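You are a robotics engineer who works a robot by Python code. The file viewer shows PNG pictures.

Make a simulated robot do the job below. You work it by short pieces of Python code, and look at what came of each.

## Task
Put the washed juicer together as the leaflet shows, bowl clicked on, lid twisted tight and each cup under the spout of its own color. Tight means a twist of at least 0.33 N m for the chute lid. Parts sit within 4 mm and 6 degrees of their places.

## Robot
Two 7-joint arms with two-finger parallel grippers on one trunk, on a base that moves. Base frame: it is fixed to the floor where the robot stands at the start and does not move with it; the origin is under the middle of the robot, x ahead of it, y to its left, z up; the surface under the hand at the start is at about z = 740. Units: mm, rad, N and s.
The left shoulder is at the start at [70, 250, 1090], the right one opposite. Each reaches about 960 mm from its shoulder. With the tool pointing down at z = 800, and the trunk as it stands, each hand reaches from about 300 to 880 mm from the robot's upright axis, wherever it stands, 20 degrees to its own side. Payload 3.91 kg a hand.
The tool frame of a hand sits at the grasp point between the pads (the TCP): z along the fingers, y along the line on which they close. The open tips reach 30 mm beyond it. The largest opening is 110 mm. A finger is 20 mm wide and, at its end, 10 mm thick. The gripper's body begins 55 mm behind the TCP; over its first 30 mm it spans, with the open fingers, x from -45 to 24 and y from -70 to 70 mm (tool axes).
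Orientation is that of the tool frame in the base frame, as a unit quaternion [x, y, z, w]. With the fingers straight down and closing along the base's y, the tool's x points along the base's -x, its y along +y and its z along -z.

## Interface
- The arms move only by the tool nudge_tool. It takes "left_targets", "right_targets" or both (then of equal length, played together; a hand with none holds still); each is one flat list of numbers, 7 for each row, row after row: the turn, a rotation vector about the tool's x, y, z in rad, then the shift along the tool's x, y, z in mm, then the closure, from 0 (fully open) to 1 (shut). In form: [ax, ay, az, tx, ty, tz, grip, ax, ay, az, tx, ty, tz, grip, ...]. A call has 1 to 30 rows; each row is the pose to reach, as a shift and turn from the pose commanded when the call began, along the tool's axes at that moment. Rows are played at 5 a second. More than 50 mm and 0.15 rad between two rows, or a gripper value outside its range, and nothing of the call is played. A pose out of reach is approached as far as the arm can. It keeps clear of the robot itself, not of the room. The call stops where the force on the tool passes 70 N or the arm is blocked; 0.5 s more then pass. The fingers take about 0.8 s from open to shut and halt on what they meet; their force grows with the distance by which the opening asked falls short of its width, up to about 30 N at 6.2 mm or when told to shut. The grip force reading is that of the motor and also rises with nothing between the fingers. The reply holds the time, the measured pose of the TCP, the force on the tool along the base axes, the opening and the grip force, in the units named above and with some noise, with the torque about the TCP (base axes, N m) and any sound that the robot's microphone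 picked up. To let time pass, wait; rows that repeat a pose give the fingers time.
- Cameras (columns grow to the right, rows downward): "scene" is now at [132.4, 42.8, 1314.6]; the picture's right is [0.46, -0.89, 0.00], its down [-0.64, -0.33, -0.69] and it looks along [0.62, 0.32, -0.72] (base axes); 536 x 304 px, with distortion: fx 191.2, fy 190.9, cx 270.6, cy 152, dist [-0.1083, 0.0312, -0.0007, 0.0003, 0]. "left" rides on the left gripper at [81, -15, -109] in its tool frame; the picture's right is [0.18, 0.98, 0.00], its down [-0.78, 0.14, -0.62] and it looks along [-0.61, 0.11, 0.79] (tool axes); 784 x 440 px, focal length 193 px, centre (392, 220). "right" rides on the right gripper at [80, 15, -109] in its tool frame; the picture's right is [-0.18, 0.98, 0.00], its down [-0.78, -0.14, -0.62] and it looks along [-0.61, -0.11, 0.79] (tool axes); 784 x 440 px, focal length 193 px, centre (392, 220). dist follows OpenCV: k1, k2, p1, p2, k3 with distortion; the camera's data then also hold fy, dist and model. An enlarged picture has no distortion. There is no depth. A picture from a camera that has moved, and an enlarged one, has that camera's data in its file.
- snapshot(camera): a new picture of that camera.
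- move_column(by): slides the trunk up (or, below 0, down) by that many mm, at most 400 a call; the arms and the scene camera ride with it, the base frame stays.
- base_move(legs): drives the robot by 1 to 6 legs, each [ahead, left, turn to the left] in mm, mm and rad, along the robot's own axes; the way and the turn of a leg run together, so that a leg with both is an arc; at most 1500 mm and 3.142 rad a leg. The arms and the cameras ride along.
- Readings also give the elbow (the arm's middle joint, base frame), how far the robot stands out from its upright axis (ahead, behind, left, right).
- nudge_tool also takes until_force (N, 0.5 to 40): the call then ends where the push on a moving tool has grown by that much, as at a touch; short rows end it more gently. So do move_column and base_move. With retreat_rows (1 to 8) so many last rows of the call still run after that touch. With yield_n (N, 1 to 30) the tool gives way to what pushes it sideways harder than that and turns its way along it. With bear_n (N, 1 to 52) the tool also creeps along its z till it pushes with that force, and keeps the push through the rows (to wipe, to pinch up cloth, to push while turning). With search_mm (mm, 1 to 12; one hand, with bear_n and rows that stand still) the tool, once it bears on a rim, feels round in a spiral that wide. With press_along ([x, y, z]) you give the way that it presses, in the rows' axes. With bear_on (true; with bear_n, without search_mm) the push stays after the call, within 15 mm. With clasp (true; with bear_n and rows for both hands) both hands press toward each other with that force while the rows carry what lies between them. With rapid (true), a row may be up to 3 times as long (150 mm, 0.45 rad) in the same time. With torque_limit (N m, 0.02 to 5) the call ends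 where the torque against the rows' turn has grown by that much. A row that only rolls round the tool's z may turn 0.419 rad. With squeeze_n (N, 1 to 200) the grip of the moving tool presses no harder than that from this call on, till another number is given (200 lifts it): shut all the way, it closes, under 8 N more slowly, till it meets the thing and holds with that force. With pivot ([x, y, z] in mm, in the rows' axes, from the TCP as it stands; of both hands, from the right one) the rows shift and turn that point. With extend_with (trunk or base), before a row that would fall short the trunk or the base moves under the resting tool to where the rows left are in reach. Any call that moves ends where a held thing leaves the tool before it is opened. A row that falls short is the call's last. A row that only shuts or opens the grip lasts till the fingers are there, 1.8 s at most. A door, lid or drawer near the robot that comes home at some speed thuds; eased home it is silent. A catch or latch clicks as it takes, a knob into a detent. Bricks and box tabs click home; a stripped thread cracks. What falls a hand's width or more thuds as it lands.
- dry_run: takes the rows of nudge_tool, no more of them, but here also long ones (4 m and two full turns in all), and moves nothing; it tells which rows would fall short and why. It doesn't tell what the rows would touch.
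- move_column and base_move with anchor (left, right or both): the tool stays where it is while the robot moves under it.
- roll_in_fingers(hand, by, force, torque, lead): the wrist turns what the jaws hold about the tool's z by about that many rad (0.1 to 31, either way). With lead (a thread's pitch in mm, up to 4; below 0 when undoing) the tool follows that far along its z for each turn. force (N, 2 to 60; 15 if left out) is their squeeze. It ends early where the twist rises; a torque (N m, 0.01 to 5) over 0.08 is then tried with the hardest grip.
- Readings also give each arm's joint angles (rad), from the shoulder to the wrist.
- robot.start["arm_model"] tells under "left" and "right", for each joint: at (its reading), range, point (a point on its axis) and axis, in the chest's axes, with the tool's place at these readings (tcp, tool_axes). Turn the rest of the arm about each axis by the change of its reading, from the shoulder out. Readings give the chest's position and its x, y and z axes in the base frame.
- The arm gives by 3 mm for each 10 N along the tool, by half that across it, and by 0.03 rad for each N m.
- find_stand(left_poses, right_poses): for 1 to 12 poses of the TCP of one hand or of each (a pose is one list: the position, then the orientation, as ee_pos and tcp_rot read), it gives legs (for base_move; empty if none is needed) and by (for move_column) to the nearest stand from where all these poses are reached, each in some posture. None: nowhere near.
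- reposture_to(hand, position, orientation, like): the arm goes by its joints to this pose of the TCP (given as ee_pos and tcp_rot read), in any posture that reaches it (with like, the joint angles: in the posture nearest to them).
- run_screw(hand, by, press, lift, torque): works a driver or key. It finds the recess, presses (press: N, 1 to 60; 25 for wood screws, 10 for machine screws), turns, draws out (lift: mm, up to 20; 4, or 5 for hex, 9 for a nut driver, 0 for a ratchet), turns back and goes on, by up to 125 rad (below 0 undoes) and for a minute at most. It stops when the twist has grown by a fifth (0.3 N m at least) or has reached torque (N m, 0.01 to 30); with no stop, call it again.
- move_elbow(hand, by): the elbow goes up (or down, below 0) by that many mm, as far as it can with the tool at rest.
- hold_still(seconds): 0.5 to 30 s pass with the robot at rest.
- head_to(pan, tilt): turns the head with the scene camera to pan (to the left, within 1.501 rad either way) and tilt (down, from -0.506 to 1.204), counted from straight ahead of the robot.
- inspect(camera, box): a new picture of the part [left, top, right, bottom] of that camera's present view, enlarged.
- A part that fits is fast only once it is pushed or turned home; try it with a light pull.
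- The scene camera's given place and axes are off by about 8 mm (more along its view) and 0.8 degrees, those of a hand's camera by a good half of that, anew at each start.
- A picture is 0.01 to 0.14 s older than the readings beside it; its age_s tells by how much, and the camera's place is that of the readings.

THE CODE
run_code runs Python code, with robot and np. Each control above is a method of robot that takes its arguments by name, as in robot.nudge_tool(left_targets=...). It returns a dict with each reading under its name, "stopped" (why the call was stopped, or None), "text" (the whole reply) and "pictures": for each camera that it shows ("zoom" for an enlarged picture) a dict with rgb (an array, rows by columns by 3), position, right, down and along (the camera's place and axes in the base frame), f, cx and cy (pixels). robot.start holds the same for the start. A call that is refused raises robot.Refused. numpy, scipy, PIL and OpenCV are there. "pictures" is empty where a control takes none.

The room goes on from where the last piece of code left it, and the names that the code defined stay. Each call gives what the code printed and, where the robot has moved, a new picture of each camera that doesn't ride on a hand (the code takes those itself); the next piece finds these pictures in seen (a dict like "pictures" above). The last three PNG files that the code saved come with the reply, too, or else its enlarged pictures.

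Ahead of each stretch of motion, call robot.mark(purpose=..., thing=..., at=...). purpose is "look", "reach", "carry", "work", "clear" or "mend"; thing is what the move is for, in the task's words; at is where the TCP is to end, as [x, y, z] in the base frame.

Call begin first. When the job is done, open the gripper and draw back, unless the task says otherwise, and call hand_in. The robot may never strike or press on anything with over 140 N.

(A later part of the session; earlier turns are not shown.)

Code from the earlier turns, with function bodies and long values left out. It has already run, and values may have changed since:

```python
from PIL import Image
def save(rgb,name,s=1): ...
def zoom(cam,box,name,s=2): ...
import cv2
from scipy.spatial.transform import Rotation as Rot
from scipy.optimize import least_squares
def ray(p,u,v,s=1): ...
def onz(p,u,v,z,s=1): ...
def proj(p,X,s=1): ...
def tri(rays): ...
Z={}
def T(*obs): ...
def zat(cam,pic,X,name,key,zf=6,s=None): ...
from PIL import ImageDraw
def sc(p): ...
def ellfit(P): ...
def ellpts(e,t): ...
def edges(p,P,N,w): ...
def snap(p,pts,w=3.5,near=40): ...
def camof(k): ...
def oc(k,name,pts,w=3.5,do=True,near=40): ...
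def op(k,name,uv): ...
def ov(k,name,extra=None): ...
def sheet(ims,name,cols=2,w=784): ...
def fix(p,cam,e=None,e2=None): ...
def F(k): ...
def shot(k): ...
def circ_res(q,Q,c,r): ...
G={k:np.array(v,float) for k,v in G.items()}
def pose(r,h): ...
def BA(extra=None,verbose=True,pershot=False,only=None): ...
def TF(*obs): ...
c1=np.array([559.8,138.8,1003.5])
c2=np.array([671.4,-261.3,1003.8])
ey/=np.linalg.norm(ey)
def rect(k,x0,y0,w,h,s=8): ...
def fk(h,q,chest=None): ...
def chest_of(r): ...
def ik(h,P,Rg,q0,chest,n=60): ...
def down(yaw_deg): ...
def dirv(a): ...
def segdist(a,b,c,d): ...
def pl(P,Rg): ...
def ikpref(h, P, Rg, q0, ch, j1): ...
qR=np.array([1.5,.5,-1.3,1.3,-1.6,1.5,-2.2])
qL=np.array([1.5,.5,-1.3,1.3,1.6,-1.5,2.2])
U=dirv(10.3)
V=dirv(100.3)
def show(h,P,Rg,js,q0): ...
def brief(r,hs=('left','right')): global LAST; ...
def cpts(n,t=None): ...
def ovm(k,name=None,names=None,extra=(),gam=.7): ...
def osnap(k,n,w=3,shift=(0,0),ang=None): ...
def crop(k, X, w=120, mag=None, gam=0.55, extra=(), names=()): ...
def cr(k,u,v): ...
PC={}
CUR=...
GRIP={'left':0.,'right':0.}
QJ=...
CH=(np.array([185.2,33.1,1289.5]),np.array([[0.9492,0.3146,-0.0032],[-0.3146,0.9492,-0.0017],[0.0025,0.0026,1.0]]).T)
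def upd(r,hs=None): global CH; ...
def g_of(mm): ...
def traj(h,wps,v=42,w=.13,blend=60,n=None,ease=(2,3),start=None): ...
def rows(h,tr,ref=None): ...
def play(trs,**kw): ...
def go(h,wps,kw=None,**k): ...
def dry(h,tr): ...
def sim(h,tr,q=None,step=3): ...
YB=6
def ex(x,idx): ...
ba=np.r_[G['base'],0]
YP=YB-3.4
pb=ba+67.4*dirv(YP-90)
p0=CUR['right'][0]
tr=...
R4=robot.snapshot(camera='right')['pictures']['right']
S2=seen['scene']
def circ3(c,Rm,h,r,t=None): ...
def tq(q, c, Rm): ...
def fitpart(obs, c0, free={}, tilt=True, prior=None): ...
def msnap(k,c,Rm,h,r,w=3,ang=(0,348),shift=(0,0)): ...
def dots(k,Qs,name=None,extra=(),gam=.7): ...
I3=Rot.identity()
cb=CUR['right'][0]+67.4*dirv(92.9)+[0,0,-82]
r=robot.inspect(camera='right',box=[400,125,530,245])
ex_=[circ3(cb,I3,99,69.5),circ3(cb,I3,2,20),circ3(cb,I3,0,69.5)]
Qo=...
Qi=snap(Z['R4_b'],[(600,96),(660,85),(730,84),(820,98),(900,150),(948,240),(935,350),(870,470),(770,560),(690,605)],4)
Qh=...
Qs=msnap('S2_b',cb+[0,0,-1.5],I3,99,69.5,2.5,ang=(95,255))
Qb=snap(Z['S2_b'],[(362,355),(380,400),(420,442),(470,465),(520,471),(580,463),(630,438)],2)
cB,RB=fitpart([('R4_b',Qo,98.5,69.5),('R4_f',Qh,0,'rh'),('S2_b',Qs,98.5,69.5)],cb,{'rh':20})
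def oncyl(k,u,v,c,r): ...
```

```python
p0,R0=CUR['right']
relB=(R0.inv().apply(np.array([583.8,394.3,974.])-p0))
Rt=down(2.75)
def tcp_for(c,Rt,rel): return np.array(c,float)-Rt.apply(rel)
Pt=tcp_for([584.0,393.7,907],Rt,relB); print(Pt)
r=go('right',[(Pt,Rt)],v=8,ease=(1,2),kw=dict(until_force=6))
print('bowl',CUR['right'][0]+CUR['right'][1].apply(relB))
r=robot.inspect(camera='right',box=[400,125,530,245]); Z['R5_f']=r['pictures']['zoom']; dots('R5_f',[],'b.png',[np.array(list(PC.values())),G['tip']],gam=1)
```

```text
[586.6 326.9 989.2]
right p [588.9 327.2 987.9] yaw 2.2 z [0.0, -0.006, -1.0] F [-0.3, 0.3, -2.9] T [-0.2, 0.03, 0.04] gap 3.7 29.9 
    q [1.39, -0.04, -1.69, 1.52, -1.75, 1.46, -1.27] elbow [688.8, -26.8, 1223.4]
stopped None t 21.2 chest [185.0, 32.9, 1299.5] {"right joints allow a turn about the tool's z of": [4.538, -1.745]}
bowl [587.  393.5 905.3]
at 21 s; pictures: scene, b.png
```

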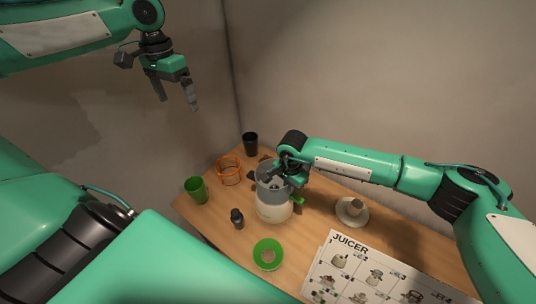

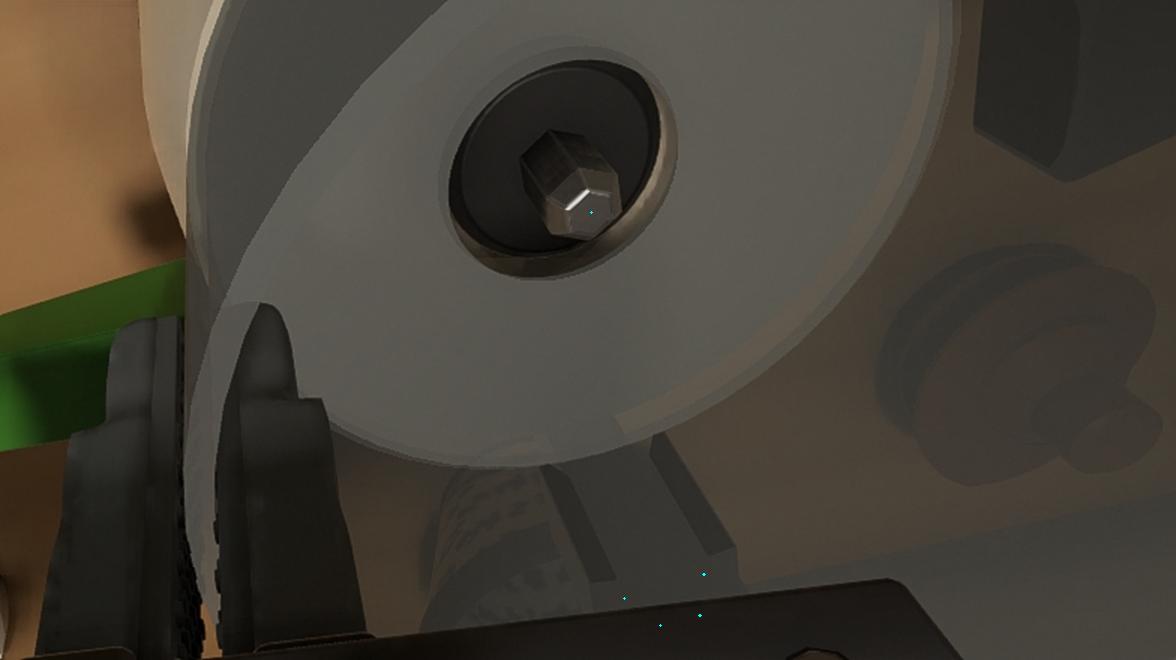

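```python
Rt=Rot.from_rotvec([-0.002,0,0])*down(2.55)
Pa=tcp_for([584.0,393.9,905.0],Rt,relB); Pb=tcp_for([584.0,393.9,892],Rt,relB)
tr=[(Pa,Rt,1.0)]+[(Pa+(Pb-Pa)*s,Rt,1.0) for s in (.1,.3,.5,.7,.85,1)]
r=play({'right':tr},until_force=8); print(r['text'][-300:])
print('bowl',CUR['right'][0]+CUR['right'][1].apply(relB))
r=robot.inspect(camera='right',box=[400,125,530,245]); Z['R6_f']=r['pictures']['zoom']; dots('R6_f',[],'b.png',[np.array(list(PC.values())),G['tip']],gam=1)
```

```text
right p [585.9 326.4 978.2] yaw 2.6 z [-0.0, 0.002, -1.0] F [0.8, -2.5, -2.9] T [-0.19, 0.07, -0.12] gap 3.7 29.9 
    q [1.38, -0.04, -1.7, 1.52, -1.77, 1.44, -1.28] elbow [686.4, -28.5, 1222.3]
stopped stopped in row 7 (right hand): the force on the tool changed by as much as was asked; the commanded pose now lies on the row's line, as far along as the tool got t 23.3 chest [185.6, 32.5, 1299.2] {"right joints allow a turn about the tool's z of": [4.538, -1.745], 'heard': 'snap', 'stopped in row 7 (right hand)': "the force on the tool changed by as much as was asked; the commanded pose now lies on the row's line, as far along as the tool got"}
9.2]
chest axes: [[0.9492, 0.3145, -0.0033], [-0.3145, 0.9492, -0.0019], [0.0025, 0.0028, 1.0]]
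head pan, tilt: [0.478, 0.799]
heard: snap
stopped in row 7 (right hand): the force on the tool changed by as much as was asked; the commanded pose now lies on the row's line, as far along as the tool got
bowl [583.5 393.4 896.1]
at 23 s; pictures: scene, b.png
```

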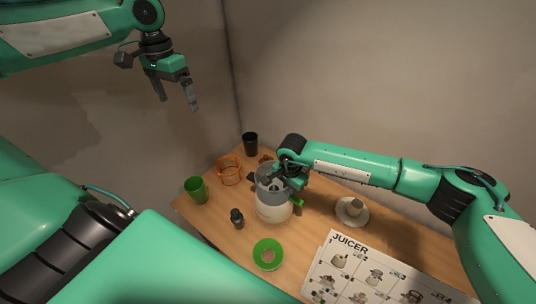

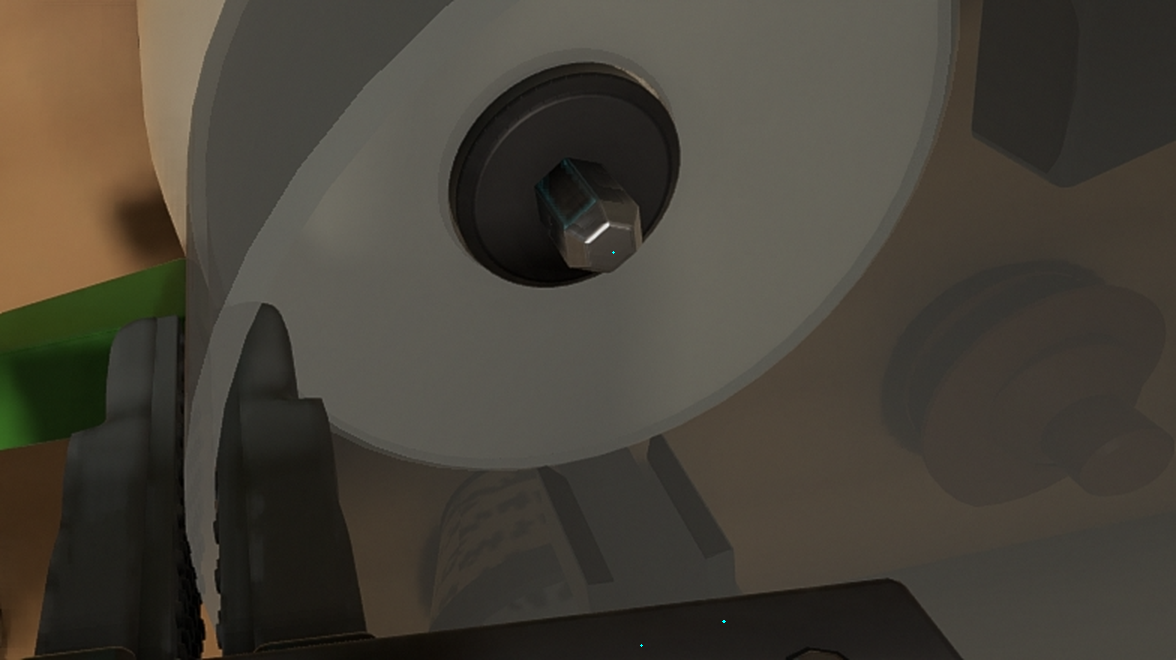

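```python
robot.mark(purpose='work',thing='bowl',at=[586,326.4,977])
def raw(h,rws,**kw):
    r=getattr(robot,'nudge_tool')(**{h+'_targets':[float(x) for rw in rws for x in rw]},**kw); GRIP[h]=rws[-1][6]; return upd(r,[h])
r=raw('right',[[0,0,0,0,0,z,1] for z in (2,4,5.5,5.5,5.5)])
r=raw('right',[[0,0,0,0,0,z,1] for z in (-3,-6,-7.5,-7.5,-7.5)])
r=robot.inspect(camera='right',box=[400,125,530,245]); Z['R7_f']=r['pictures']['zoom']; dots('R7_f',[],'b.png',[np.array(list(PC.values())),G['tip']],gam=1)
```

```text
right p [585.9 326.4 978.2] yaw 2.6 z [-0.0, 0.002, -1.0] F [2.2, -7.5, 12.5] T [-0.29, 0.01, -0.07] gap 3.7 30.0 
    q [1.37, -0.04, -1.7, 1.52, -1.77, 1.44, -1.28] elbow [686.3, -23.8, 1219.0]
stopped None t 24.4 chest [184.2, 31.8, 1300.6] {'left_mean force': [0.28, -0.14, 0.3], 'right_mean force': [1.92, -6.29, 11.26], "right joints allow a turn about the tool's z of": [4.538, -1.745]}
right p [585.9 326.4 978.2] yaw 2.6 z [-0.0, 0.002, -1.0] F [4.4, -0.8, -4.4] T [-0.19, -0.02, -0.13] gap 3.7 30.1 
    q [1.38, -0.04, -1.7, 1.53, -1.77, 1.44, -1.27] elbow [684.2, -26.0, 1222.3]
stopped None t 25.5 chest [185.2, 34.3, 1300.3] {'left_mean force': [-0.28, -0.12, 0.09], 'right_mean force': [3.01, -1.83, -4.78], "right joints allow a turn about the tool's z of": [4.538, -1.745]}
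at 26 s; pictures: scene, b.png
```

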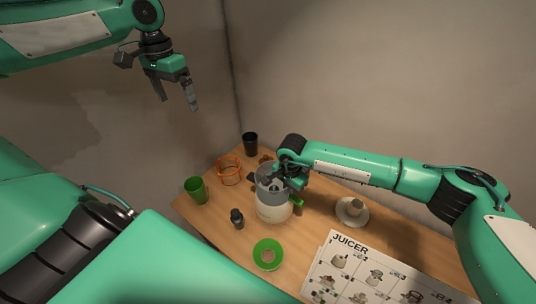

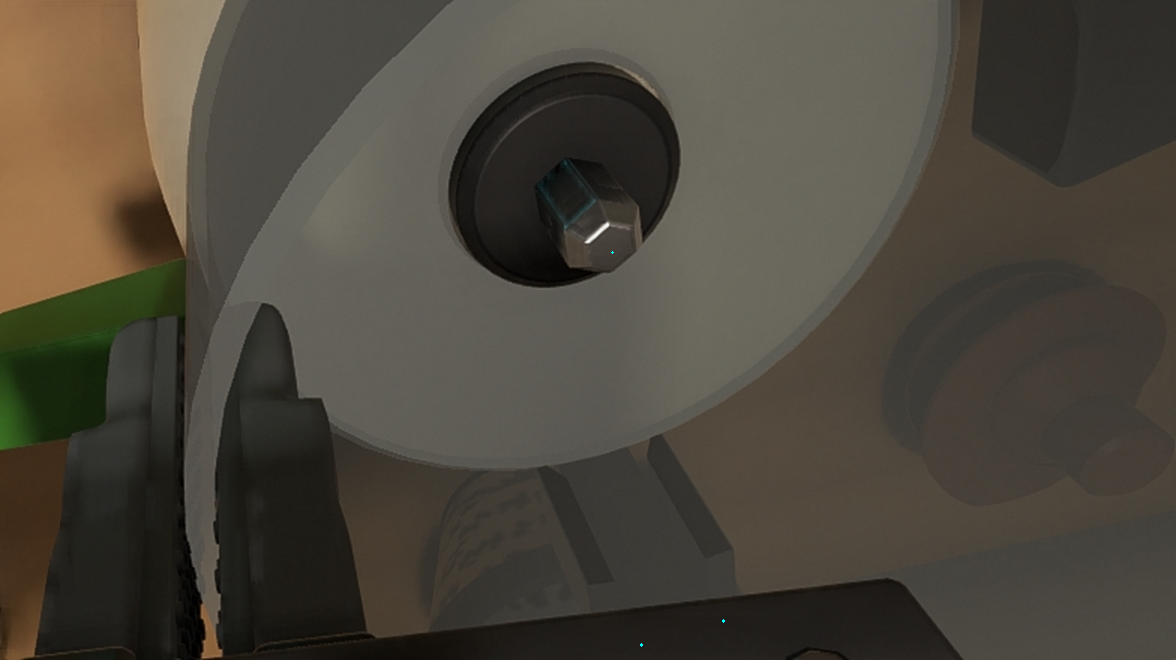

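```python
S3=seen['scene']
def lp(x,y): return c1+x*ex0+y*ey0
ex0=(c2-c1)/np.linalg.norm(c2-c1); ey0=ey
def rect(k,x0,y0,w,h,s=8,gam=.6):
    xs,ys=np.meshgrid(x0+(np.arange(w*s)+.5)/s,y0+(np.arange(h*s)+.5)/s)
    P=c1+xs.reshape(-1,1)*ex0+ys.reshape(-1,1)*ey0; uv=proj(F(k),P)-.5
    im=cv2.remap(Z[k]['rgb'],uv[:,0].reshape(xs.shape).astype(np.float32),uv[:,1].reshape(xs.shape).astype(np.float32),cv2.INTER_CUBIC)
    return Image.fromarray((255*(im/255.)**gam).astype(np.uint8))
ims=[]
for i,(x,y) in enumerate([(8,40),(208,40),(308,40),(8,125)]):
    zat('scene',S3,lp(x+50,y+42),None,f'S3_l{i}'); ims.append(rect(f'S3_l{i}',x,y,100,85))
sheet(ims,'a.png',2,800)
sheet([rect('S_fin',108,125,100,85),rect('S_fin',140,205,100,85)],'b.png',2,800)
```

```text
at 26 s; pictures: a.png, b.png
```

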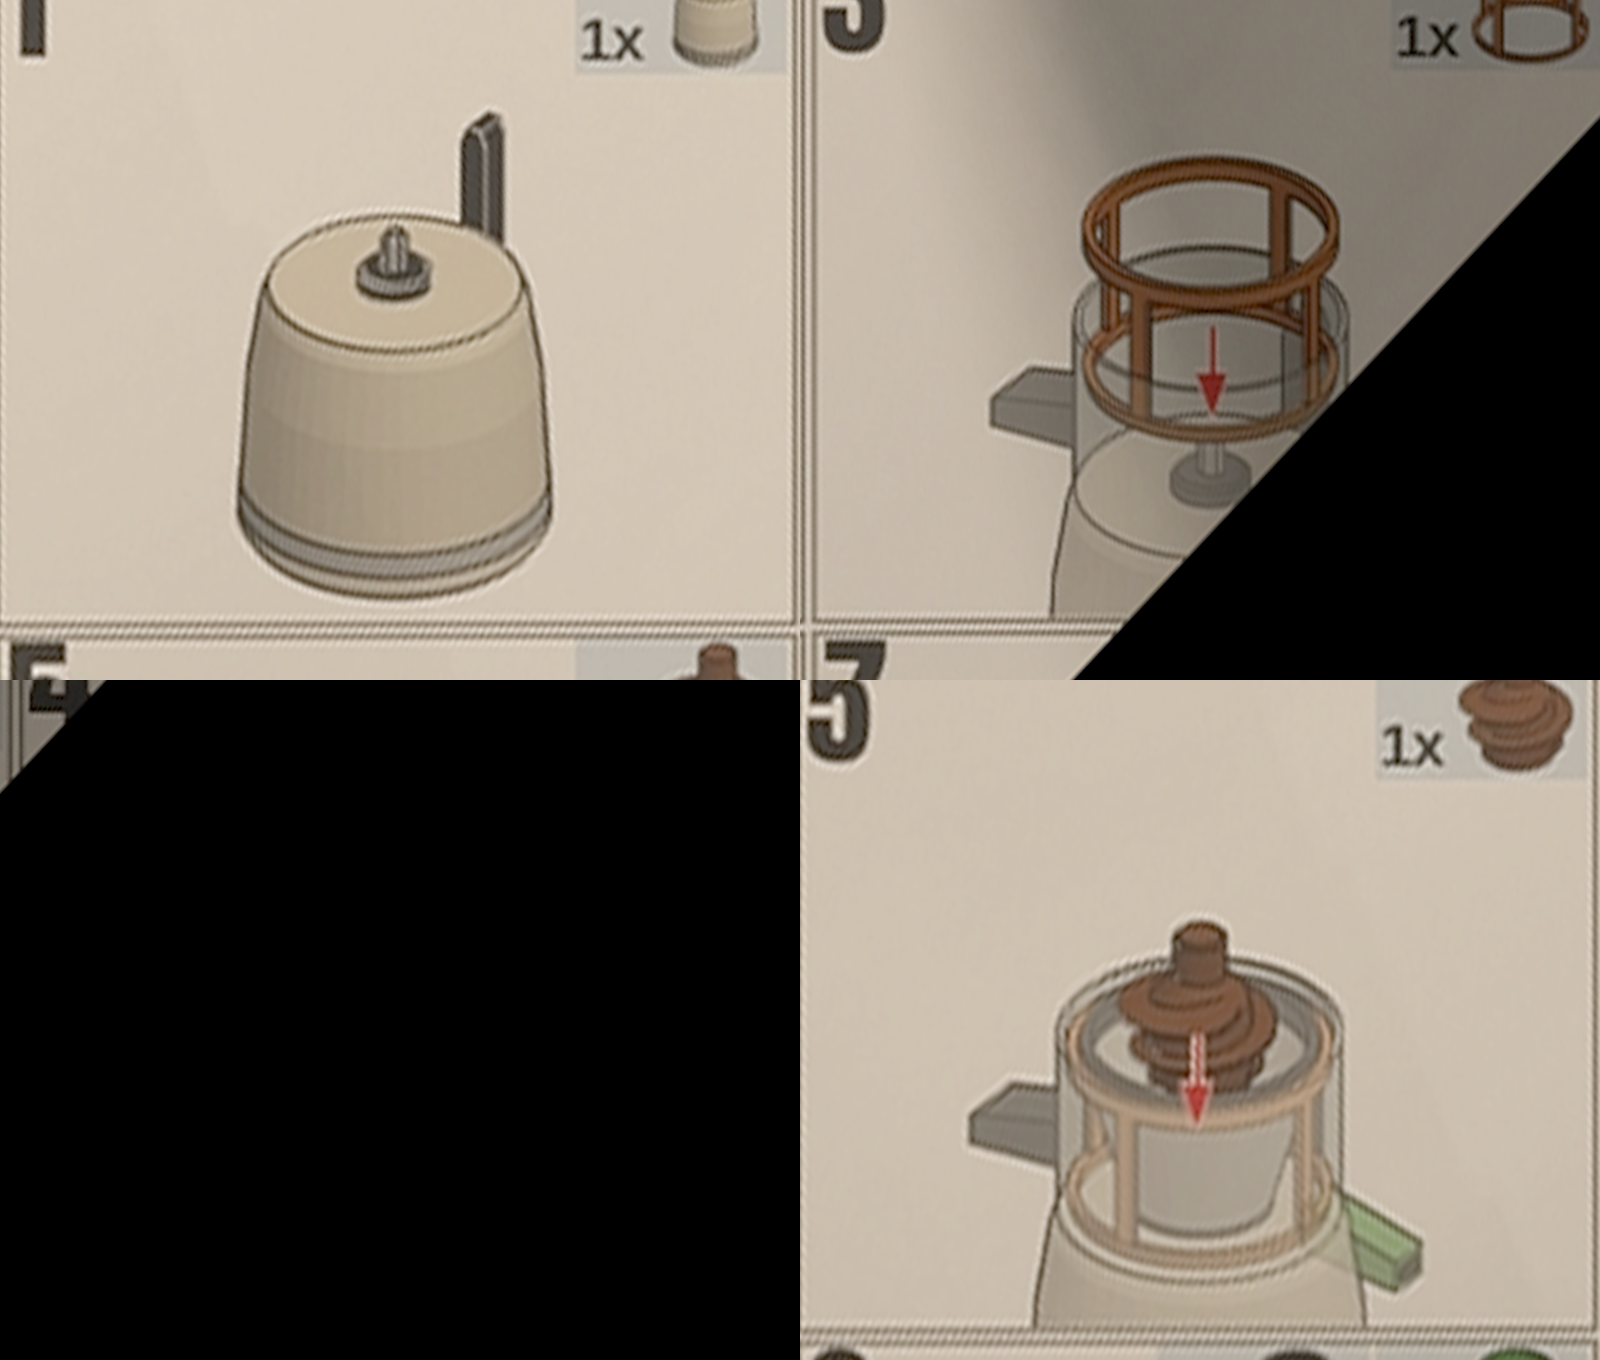

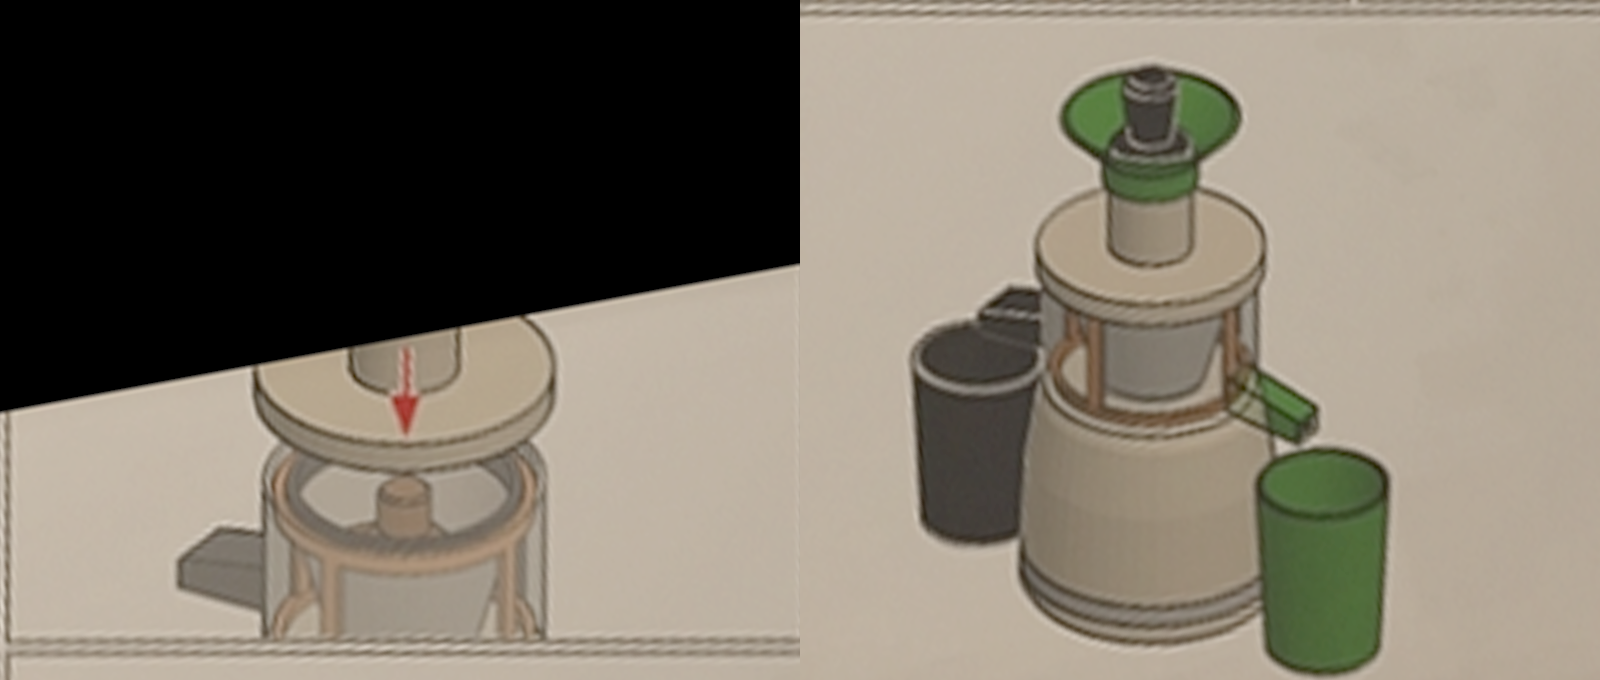

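```python
dots('L1_cage',[],'a.png',[cpts('cage.top')[::3]])
for k,u,v,z in [('L1_aug',849,143,822),('S1_aug',329,280,820),('S1_aug',375,432,820),('S1_aug',148,500,820),('S1_aug',178,595,748),('S1_aug',388,548,748),('S1_aug',352,392,748),('S1_aug',153,443,748)]:
    X=onz(F(k),u,v,z,sc(Z[k]))[:2]-G['cage']; print(k,np.hypot(*X).round(1),np.degrees(np.arctan2(X[1],X[0])).round(1))
cg=np.r_[G['cage'],0]
tr=traj('left',[(cg+[0,0,1050],down(55),g_of(70)),(cg+[0,0,900],None,None)],blend=120)
dry('left',tr); sim('left',tr)
ch=CH
for P in (cg+[0,0,840],ba+[0,0,1100],ba+[0,0,1000],np.r_[G['sieve'],845],np.r_[G['aug'],835]): show('left',P,down(55),(0.3,.7,1.1),qL)
```

```text
L1_aug 61.2 18.4
S1_aug 63.4 19.8
S1_aug 62.3 -68.2
S1_aug 64.4 -159.1
S1_aug 60.6 -164.4
S1_aug 60.9 -72.9
S1_aug 62.4 19.4
S1_aug 62.1 109.4
13 rows; every row is in reach
0 [ 428.1  601.5 1281.2] 0.0 [0.05, 1.89, 0.22, 2.04, 1.98, -1.66, 0.54] [  63.7  653.6 1432.5] v 632 leaf 671
3 [ 479.7  634.3 1187.9] 0.0 [-0.3, 1.97, 0.24, 1.94, 1.9, -1.37, 0.72] [ 116.8  659.6 1447.4] v 628 leaf 626
6 [ 530.4  666.5 1083.9] 0.0 [-0.7, 2.1, 0.31, 1.76, 1.92, -1.07, 0.99] [ 202.3  662.6 1445.8] v 616 leaf 594
9 [554.9 682.1 962.7] 0.0 [-1.08, 2.19, 0.39, 1.59, 1.93, -0.83, 0.96] [ 276.7  664.7 1396.8] v 604 leaf 563
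12 [556.  682.7 900. ] 27.9 [-1.12, 2.44, 0.12, 1.51, 2.35, -0.53, 0.74] [ 360.   624.2 1415.5] v 550 leaf 557
left [556.  682.7 840. ] 0.0 [0.31, 0.55, 0.0, 1.41, 0.53, -1.75, 0.55] [222.5 528.5 982.5] v 480 leaf 495 476
left [556.  682.7 840. ] 0.0 [0.7, 1.04, -1.02, 1.41, 1.2, -1.28, 0.94] [ 203.7  657.  1142. ] v 610 leaf 544 529
left [556.  682.7 840. ] 0.0 [1.1, 1.09, -1.62, 1.41, 1.42, -1.08, 1.0] [ 231.2  675.7 1208.2] v 623 leaf 545 537
left [ 584.1  394.1 1100. ] 0.1 [1.0, 0.77, -0.89, 2.07, 1.32, -1.98, 1.75] [ 330.8  624.5 1148.2] v 555 leaf 385 496
left [ 584.1  394.1 1100. ] 0.1 [1.0, 0.77, -0.89, 2.07, 1.32, -1.98, 1.75] [ 330.8  624.5 1148.4] v 555 leaf 385 496
left [ 584.1  394.1 1100. ] 0.0 [1.1, 0.82, -1.02, 2.07, 1.37, -1.88, 1.78] [ 328.2  638.4 1180. ] v 569 leaf 385 505
left [ 584.1  394.1 1000. ] 0.1 [0.66, 0.66, -0.73, 2.03, 0.99, -1.98, 1.58] [ 294.4  580.7 1053.7] v 519 leaf 317 478
left [ 584.1  394.1 1000. ] 0.0 [0.7, 0.7, -0.79, 2.03, 1.03, -1.93, 1.61] [ 295.5  592.1 1068.4] v 530 leaf 317 484
left [ 584.1  394.1 1000. ] 0.0 [1.1, 0.87, -1.3, 2.03, 1.26, -1.61, 1.76] [ 312.2  645.6 1180.8] v 579 leaf 317 511
left [798.9 440.8 845. ] 0.1 [0.71, -0.09, 0.0, 0.98, -0.07, -1.69, 0.69] [ 442.2  343.5 1011.4] v 259 leaf 229 236
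left [798.9 440.8 845. ] 0.0 [0.71, -0.09, 0.0, 0.98, -0.07, -1.69, 0.69] [ 442.2  343.5 1011.4] v 259 leaf 229 236
left [798.9 440.8 845. ] 0.0 [1.1, 0.38, -1.39, 0.98, 1.21, -1.33, 1.24] [ 450.6  521.6 1131.9] v 433 leaf 356 410
left [730.1 600.3 835. ] 0.1 [0.68, 0.19, 0.0, 0.99, 0.15, -1.67, 0.53] [ 394.2  445.  1006.6] v 367 leaf 348 347
left [730.1 600.3 835. ] 0.0 [0.7, 0.34, -0.3, 0.99, 0.45, -1.63, 0.69] [ 375.3  493.8 1022.9] v 419 leaf 394 395
left [730.1 600.3 835. ] 0.0 [1.1, 0.64, -1.44, 0.99, 1.34, -1.23, 1.0] [ 382.   596.3 1151.9] v 518 leaf 467 476
at 26 s; pictures: scene, a.png
```

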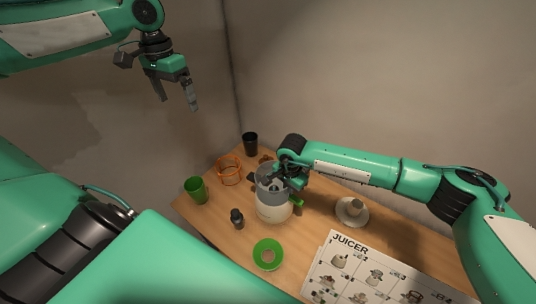

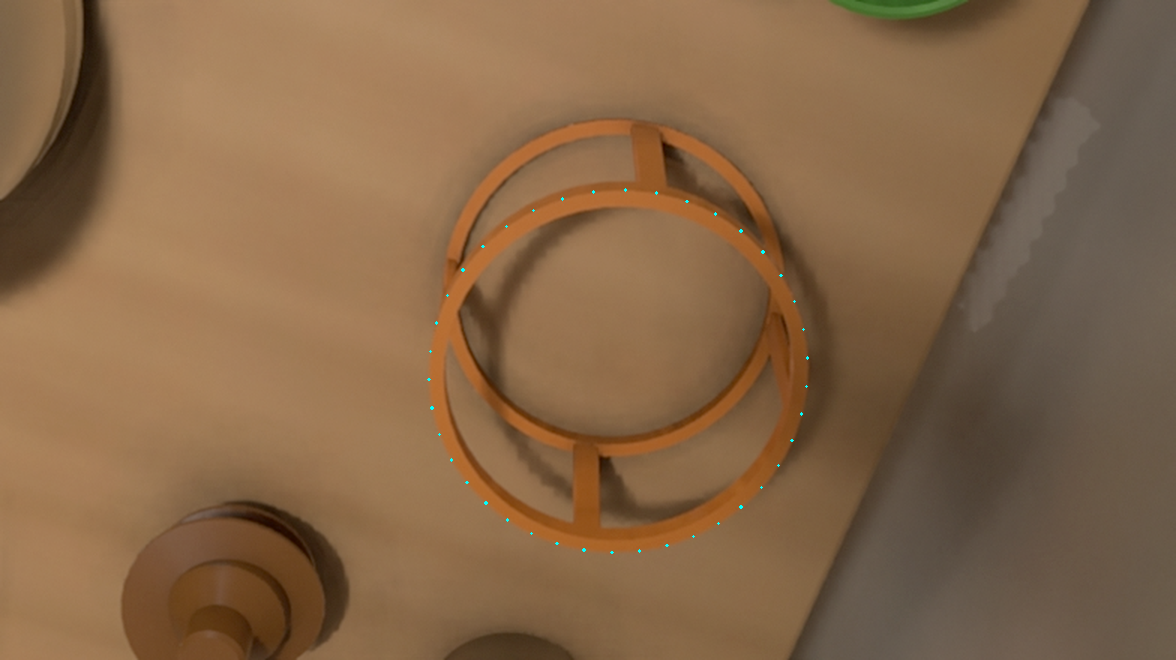

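```python
ld=np.r_[G['lid'],0]
ch=CH
show('right',ld+[0,0,810],down(35),(1.0,1.2,1.4),qR); show('right',ba+[0,0,1060],down(60),(1.2,1.4,1.6),qR)
pR,RR_=CUR['right']
trR=[(pR+[0,0,-2],RR_,g_of(26))]
GRIP['right']=g_of(26)
trR+=traj('right',[(pR+[0,0,110],None,g_of(26)),(ld+[-20,10,1060],down(25),g_of(80)),(ld+[0,0,915],down(35),g_of(80))],blend=[45,100],start=(pR+[0,0,-2],RR_),v=36)
YC=64
trL=traj('left',[(cg+[0,0,1050],down(YC-8),g_of(70)),(cg+[0,0,895],down(YC),None)],blend=120,n=len(trR))
dry('right',trR); dry('left',trL); sim('right',trR)
print(robot.dry_run(left_targets=rows('left',[trL[-1],(cg+[0,0,835],down(YC),0),(cg+[0,0,1120],down(YC),0),(ba+[0,0,1120],down(58),0),(ba+[0,0,990],down(58),0),(ba+[0,0,1090],down(58),0),(np.r_[G['sieve'],1090],down(58),0),(np.r_[G['sieve'],840],down(58),0)]))['text'])
```

```text
right [815.8 133.6 810. ] 0.0 [1.0, 0.35, -1.43, 1.21, -2.06, 1.33, -2.55] [ 671.6 -193.9 1096.2] v -311 leaf 92 94
right [815.8 133.6 810. ] 0.0 [1.2, 0.34, -1.78, 1.21, -1.8, 1.14, -2.47] [ 701.5 -181.6 1157.7] v -304 leaf 151 162
right [815.8 133.6 810. ] 0.0 [1.4, 0.26, -2.16, 1.21, -1.51, 0.92, -2.45] [ 718.5 -145.8 1223.1] v -272 leaf 193 231
right [ 584.1  394.1 1060. ] 0.0 [1.2, -0.24, -1.28, 1.31, -2.03, 1.82, -2.43] [ 633.8   36.5 1166.6] v -77 leaf 169 169
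right [ 584.1  394.1 1060. ] 0.0 [1.4, -0.2, -1.51, 1.31, -1.76, 1.62, -2.36] [ 658.8   31.5 1235.7] v -87 leaf 241 240
right [ 584.1  394.1 1060. ] 0.0 [1.6, -0.21, -1.74, 1.31, -1.5, 1.41, -2.35] [ 661.7   36.5 1308.4] v -82 leaf 292 304
18 rows; every row is in reach
18 rows; left hand would fall short: row 18 (row 18: joint 1, 2 at its end (1 is at the shoulder); short by 5.0 mm and 0.0 rad; another posture of the arm reaches the last pose; with extend_with the robot looks for a place from which the rows are in reach)
0 [585.9 326.4 976.2] 0.0 [1.37, -0.04, -1.7, 1.52, -1.77, 1.44, -1.29] [ 686.5  -26.8 1218.2] v -149 leaf 201
3 [ 585.9  326.4 1044.1] 0.0 [1.46, -0.03, -1.62, 1.56, -1.69, 1.52, -1.27] [ 693.4  -28.  1254.1] v -152 leaf 252
6 [ 643.4  276.3 1080.5] 0.0 [1.51, 0.13, -1.58, 1.63, -1.63, 1.56, -1.47] [ 715.3  -87.4 1275.7] v -214 leaf 286
9 [ 719.8  209.8 1070.2] 0.0 [1.5, 0.31, -1.59, 1.63, -1.64, 1.54, -1.79] [ 726.3 -160.6 1273.8] v -288 leaf 282
12 [ 787.9  152.2 1027.3] 0.0 [1.45, 0.44, -1.62, 1.56, -1.68, 1.47, -2.17] [ 724.5 -210.8 1256.5] v -337 leaf 261
15 [812.4 135.3 940.2] 0.0 [1.35, 0.43, -1.68, 1.44, -1.75, 1.35, -2.36] [ 717.8 -212.5 1215.8] v -337 leaf 217
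17 [815.8 133.6 915. ] 0.0 [1.32, 0.42, -1.69, 1.4, -1.77, 1.31, -2.41] [ 715.2 -209.  1203.9] v -334 leaf 203
left hand would fall short: row 1, 2, 3, 4, 5, 6, 7, 8 (row 1: joint 1 at its end (1 is at the shoulder); short by 6.0 mm and 0.017 rad; another posture of the arm reaches the last pose; with extend_with the robot looks for a place from which the rows are in reach)
at 26 s; pictures: scene
```

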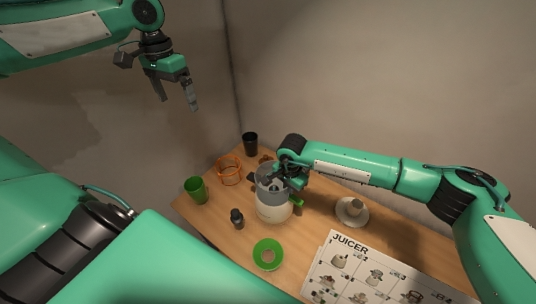

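```python
robot.mark(purpose='clear',thing='bowl',at=[815.8,133.6,915])
r=play({'right':trR})
qg,e,pts=ikpref('left',cg+[0,0,950],down(YC),qL,CH,1.15); print(qg.round(2).tolist(),e)
for s in np.linspace(0,1,9):
    P,Rt_,pts,_=fk('left',QJ['left']+(qg-QJ['left'])*s,CH); print(P,'v',round(P@V),Rt_[:,2].round(2).tolist(),'elbow',pts[3],round(pts[3]@V),'wrist v',round(pts[5]@V))
```

```text
right p [815.  135.4 916.9] yaw 35.2 z [-0.006, -0.002, -1.0] F [0.1, -0.6, 0.1] T [0.01, 0.0, -0.02] gap 80.6 0.1 
    q [1.32, 0.42, -1.69, 1.41, -1.77, 1.32, -2.4] elbow [712.6, -211.2, 1204.1]
stopped None t 29.6 chest [185.7, 32.5, 1298.7] {"right joints allow a turn about the tool's z of": [5.934, -0.524]}
[1.15, 1.2, -1.43, 1.57, 1.42, -1.32, 1.17] 3.225756664966319e-10
[ 418.1  594.9 1293.3] v 511 [0.0, 0.0, -1.0] elbow [  56.6  651.4 1425.8] 631 wrist v 510
[ 421.   633.  1256.7] v 548 [0.05, -0.05, -1.0] elbow [  46.4  658.7 1390.1] 640 wrist v 559
[ 427.6  662.4 1212.4] v 575 [0.08, -0.1, -0.99] elbow [  45.7  665.5 1354.2] 647 wrist v 596
[ 439.5  681.9 1163.1] v 592 [0.09, -0.13, -0.99] elbow [  54.1  671.6 1320.1] 651 wrist v 620
[ 456.9  691.7 1112.2] v 599 [0.1, -0.15, -0.98] elbow [  71.   676.8 1289.7] 653 wrist v 630
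[ 478.8  693.4 1062.9] v 597 [0.08, -0.15, -0.99] elbow [  95.4  680.8 1264.9] 653 wrist v 627
[ 503.6  689.9 1017.9] v 589 [0.06, -0.13, -0.99] elbow [ 125.8  683.5 1246.9] 650 wrist v 615
[529.8 685.  979.7] v 579 [0.03, -0.08, -1.0] elbow [ 160.6  684.5 1236.8] 645 wrist v 595
[556.  682.7 950. ] v 572 [0.0, -0.0, -1.0] elbow [ 198.   683.4 1235.4] 637 wrist v 572
at 30 s; pictures: scene
```

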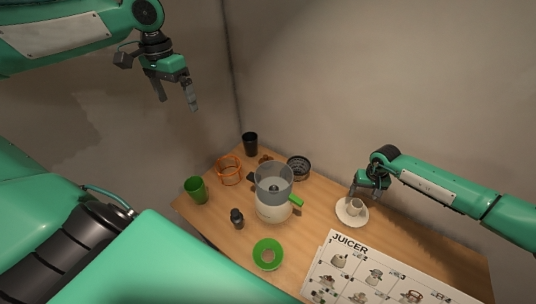

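```python
A=[];b=[]
for k,u,v in [('L1_aug',1025,440),('L1_aug',1057,655),('R1_aug',1000,615),('R1',1100,353),('S0',183,100)]:
    o,d=ray(F(k),u,v,1 if k=='S0' else 1.5); n=np.array([-d[1],d[0]]); n/=np.linalg.norm(n); A.append(n); b.append(n@o[:2])
X=np.linalg.lstsq(np.array(A[:4]),np.array(b[:4]),rcond=None)[0]; print(X,X@U[:2],X@V[:2],np.array(A)@X-b)
print('table left edge',[onz(F('L1'),u,v,741,1.5)@V for u,v in [(711,105),(608,336)]],'skirting',[onz(F('L1'),u,v,0,1.5)@V for u,v in [(668,78),(697,5)]])
print(r['stands out'], robot.start['stands out'])
```

```text
[810.5 919.7] 961.8565748987936 760.0028021157534 [  0.   -0.    0.   -0.  -61.7]
table left edge [np.float64(692.8565461669408), np.float64(699.6785347694404)] skirting [np.float64(735.7031990769086), np.float64(742.1833604713918)]
[688.0, 290.0, 714.0, 471.0] [627.0, 290.0, 712.0, 396.0]
at 30 s; pictures: none, as the robot has not moved
```

```python
robot.mark(purpose='reach',thing='wiper cage',at=[556,682.7,836])
r=robot.reposture_to(hand='left',position=[float(x) for x in cg+[0,0,950]],orientation=[float(x) for x in down(YC).as_quat()],like=[float(x) for x in qg]); upd(r,['left'])
L2=robot.snapshot(camera='left')['pictures']['left']; Z['L2']=L2
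ovm('L2','a.png',['cage.top','gcup.top','kcup.top','aug.top'])
zat('left',L2,[556,682,815],None,'L2_cage',2.6); ovm('L2_cage','b.png',['cage.top'])
```

```text
left p [555.6 682.6 948.9] yaw 63.9 z [-0.001, -0.003, -1.0] F [0.0, 0.8, -0.7] T [0.0, -0.03, 0.0] gap 109.9 0.1 
    q [1.07, 1.2, -1.33, 1.58, 1.39, -1.34, 1.18] elbow [194.8, 682.7, 1230.8]
stopped None t 33.3 chest [186.8, 32.4, 1301.9] {}
at 33 s; pictures: scene, a.png, b.png
```

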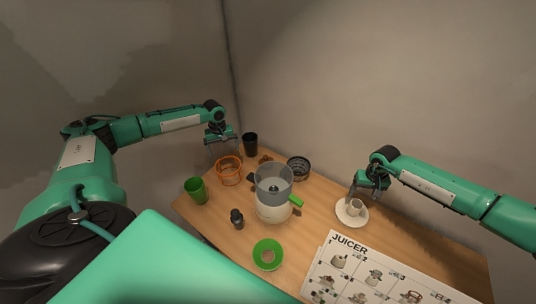

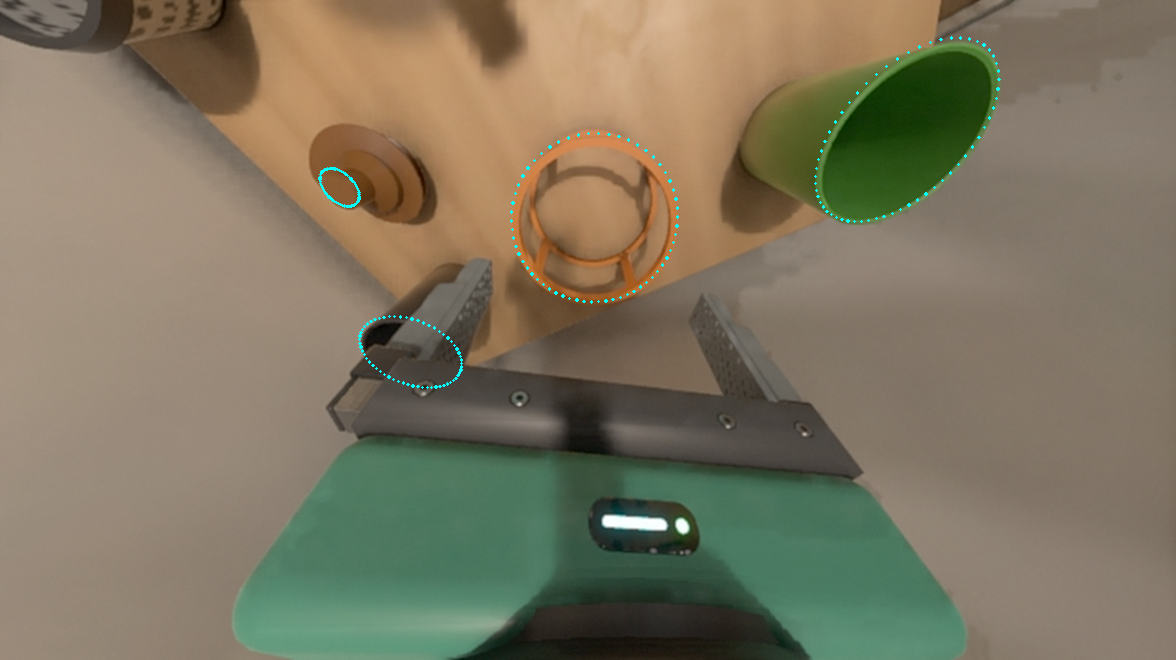

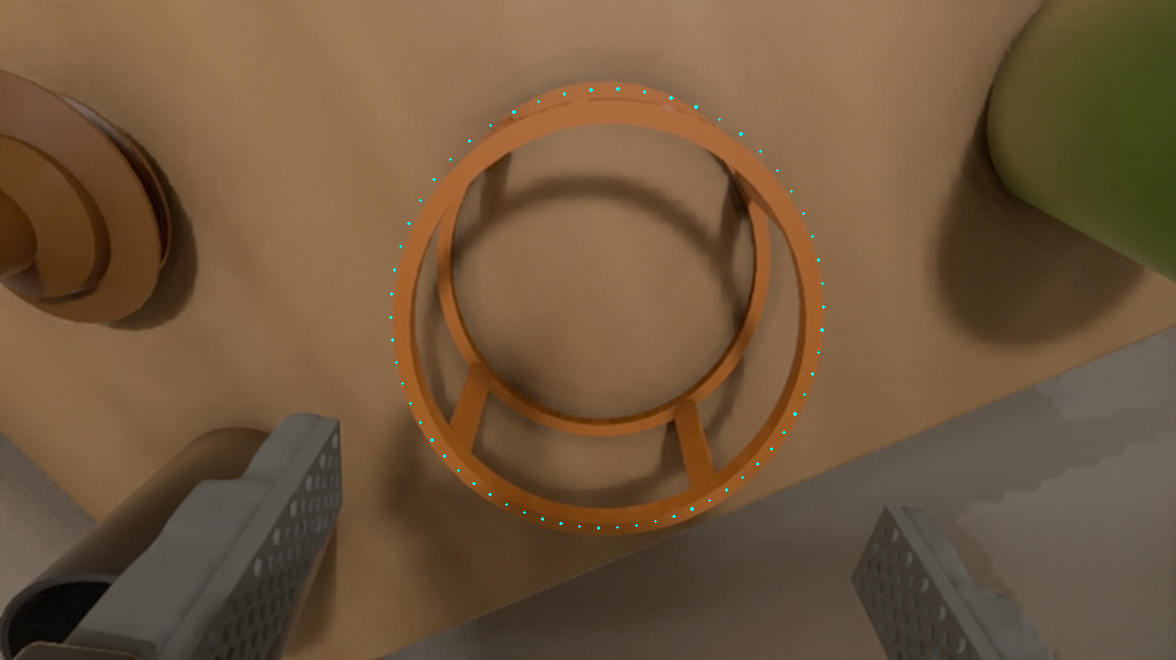

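```python
S4=seen['scene']
oc('L2_cage','cage.top',[(393,330),(405,255),(450,180),(520,118),(605,99),(690,115),(765,175),(812,255),(824,330),(800,425),(740,493),(660,529),(600,536),(520,519),(450,470),(408,400)],3,near=30)
zat('left',L2,[374,672,850],None,'L2_gcup',3); osnap('L2_gcup','gcup.top',5,(2,6))
zat('left',L2,[730,600,800],None,'L2_aug',5); osnap('L2_aug','aug.top',5,(0,4))
R8=robot.snapshot(camera='right')['pictures']['right']; zat('right',R8,[816,134,790],None,'R8_lid',2.6); osnap('R8_lid','lid.disc',4)
zat('scene',S4,[590,394,940],None,'S4_b',4.5)
sheet([ov(k,None) for k in ('L2_cage','L2_gcup','L2_aug','R8_lid')],'a.png')
ovm('R8_lid','b.png',['lid.top','lid.disc']); dots('S4_b',[],'c.png',[circ3([584.1,394.1,894.4],I3,98,69.5)])
```

```text
at 33 s; pictures: a.png, b.png, c.png
```

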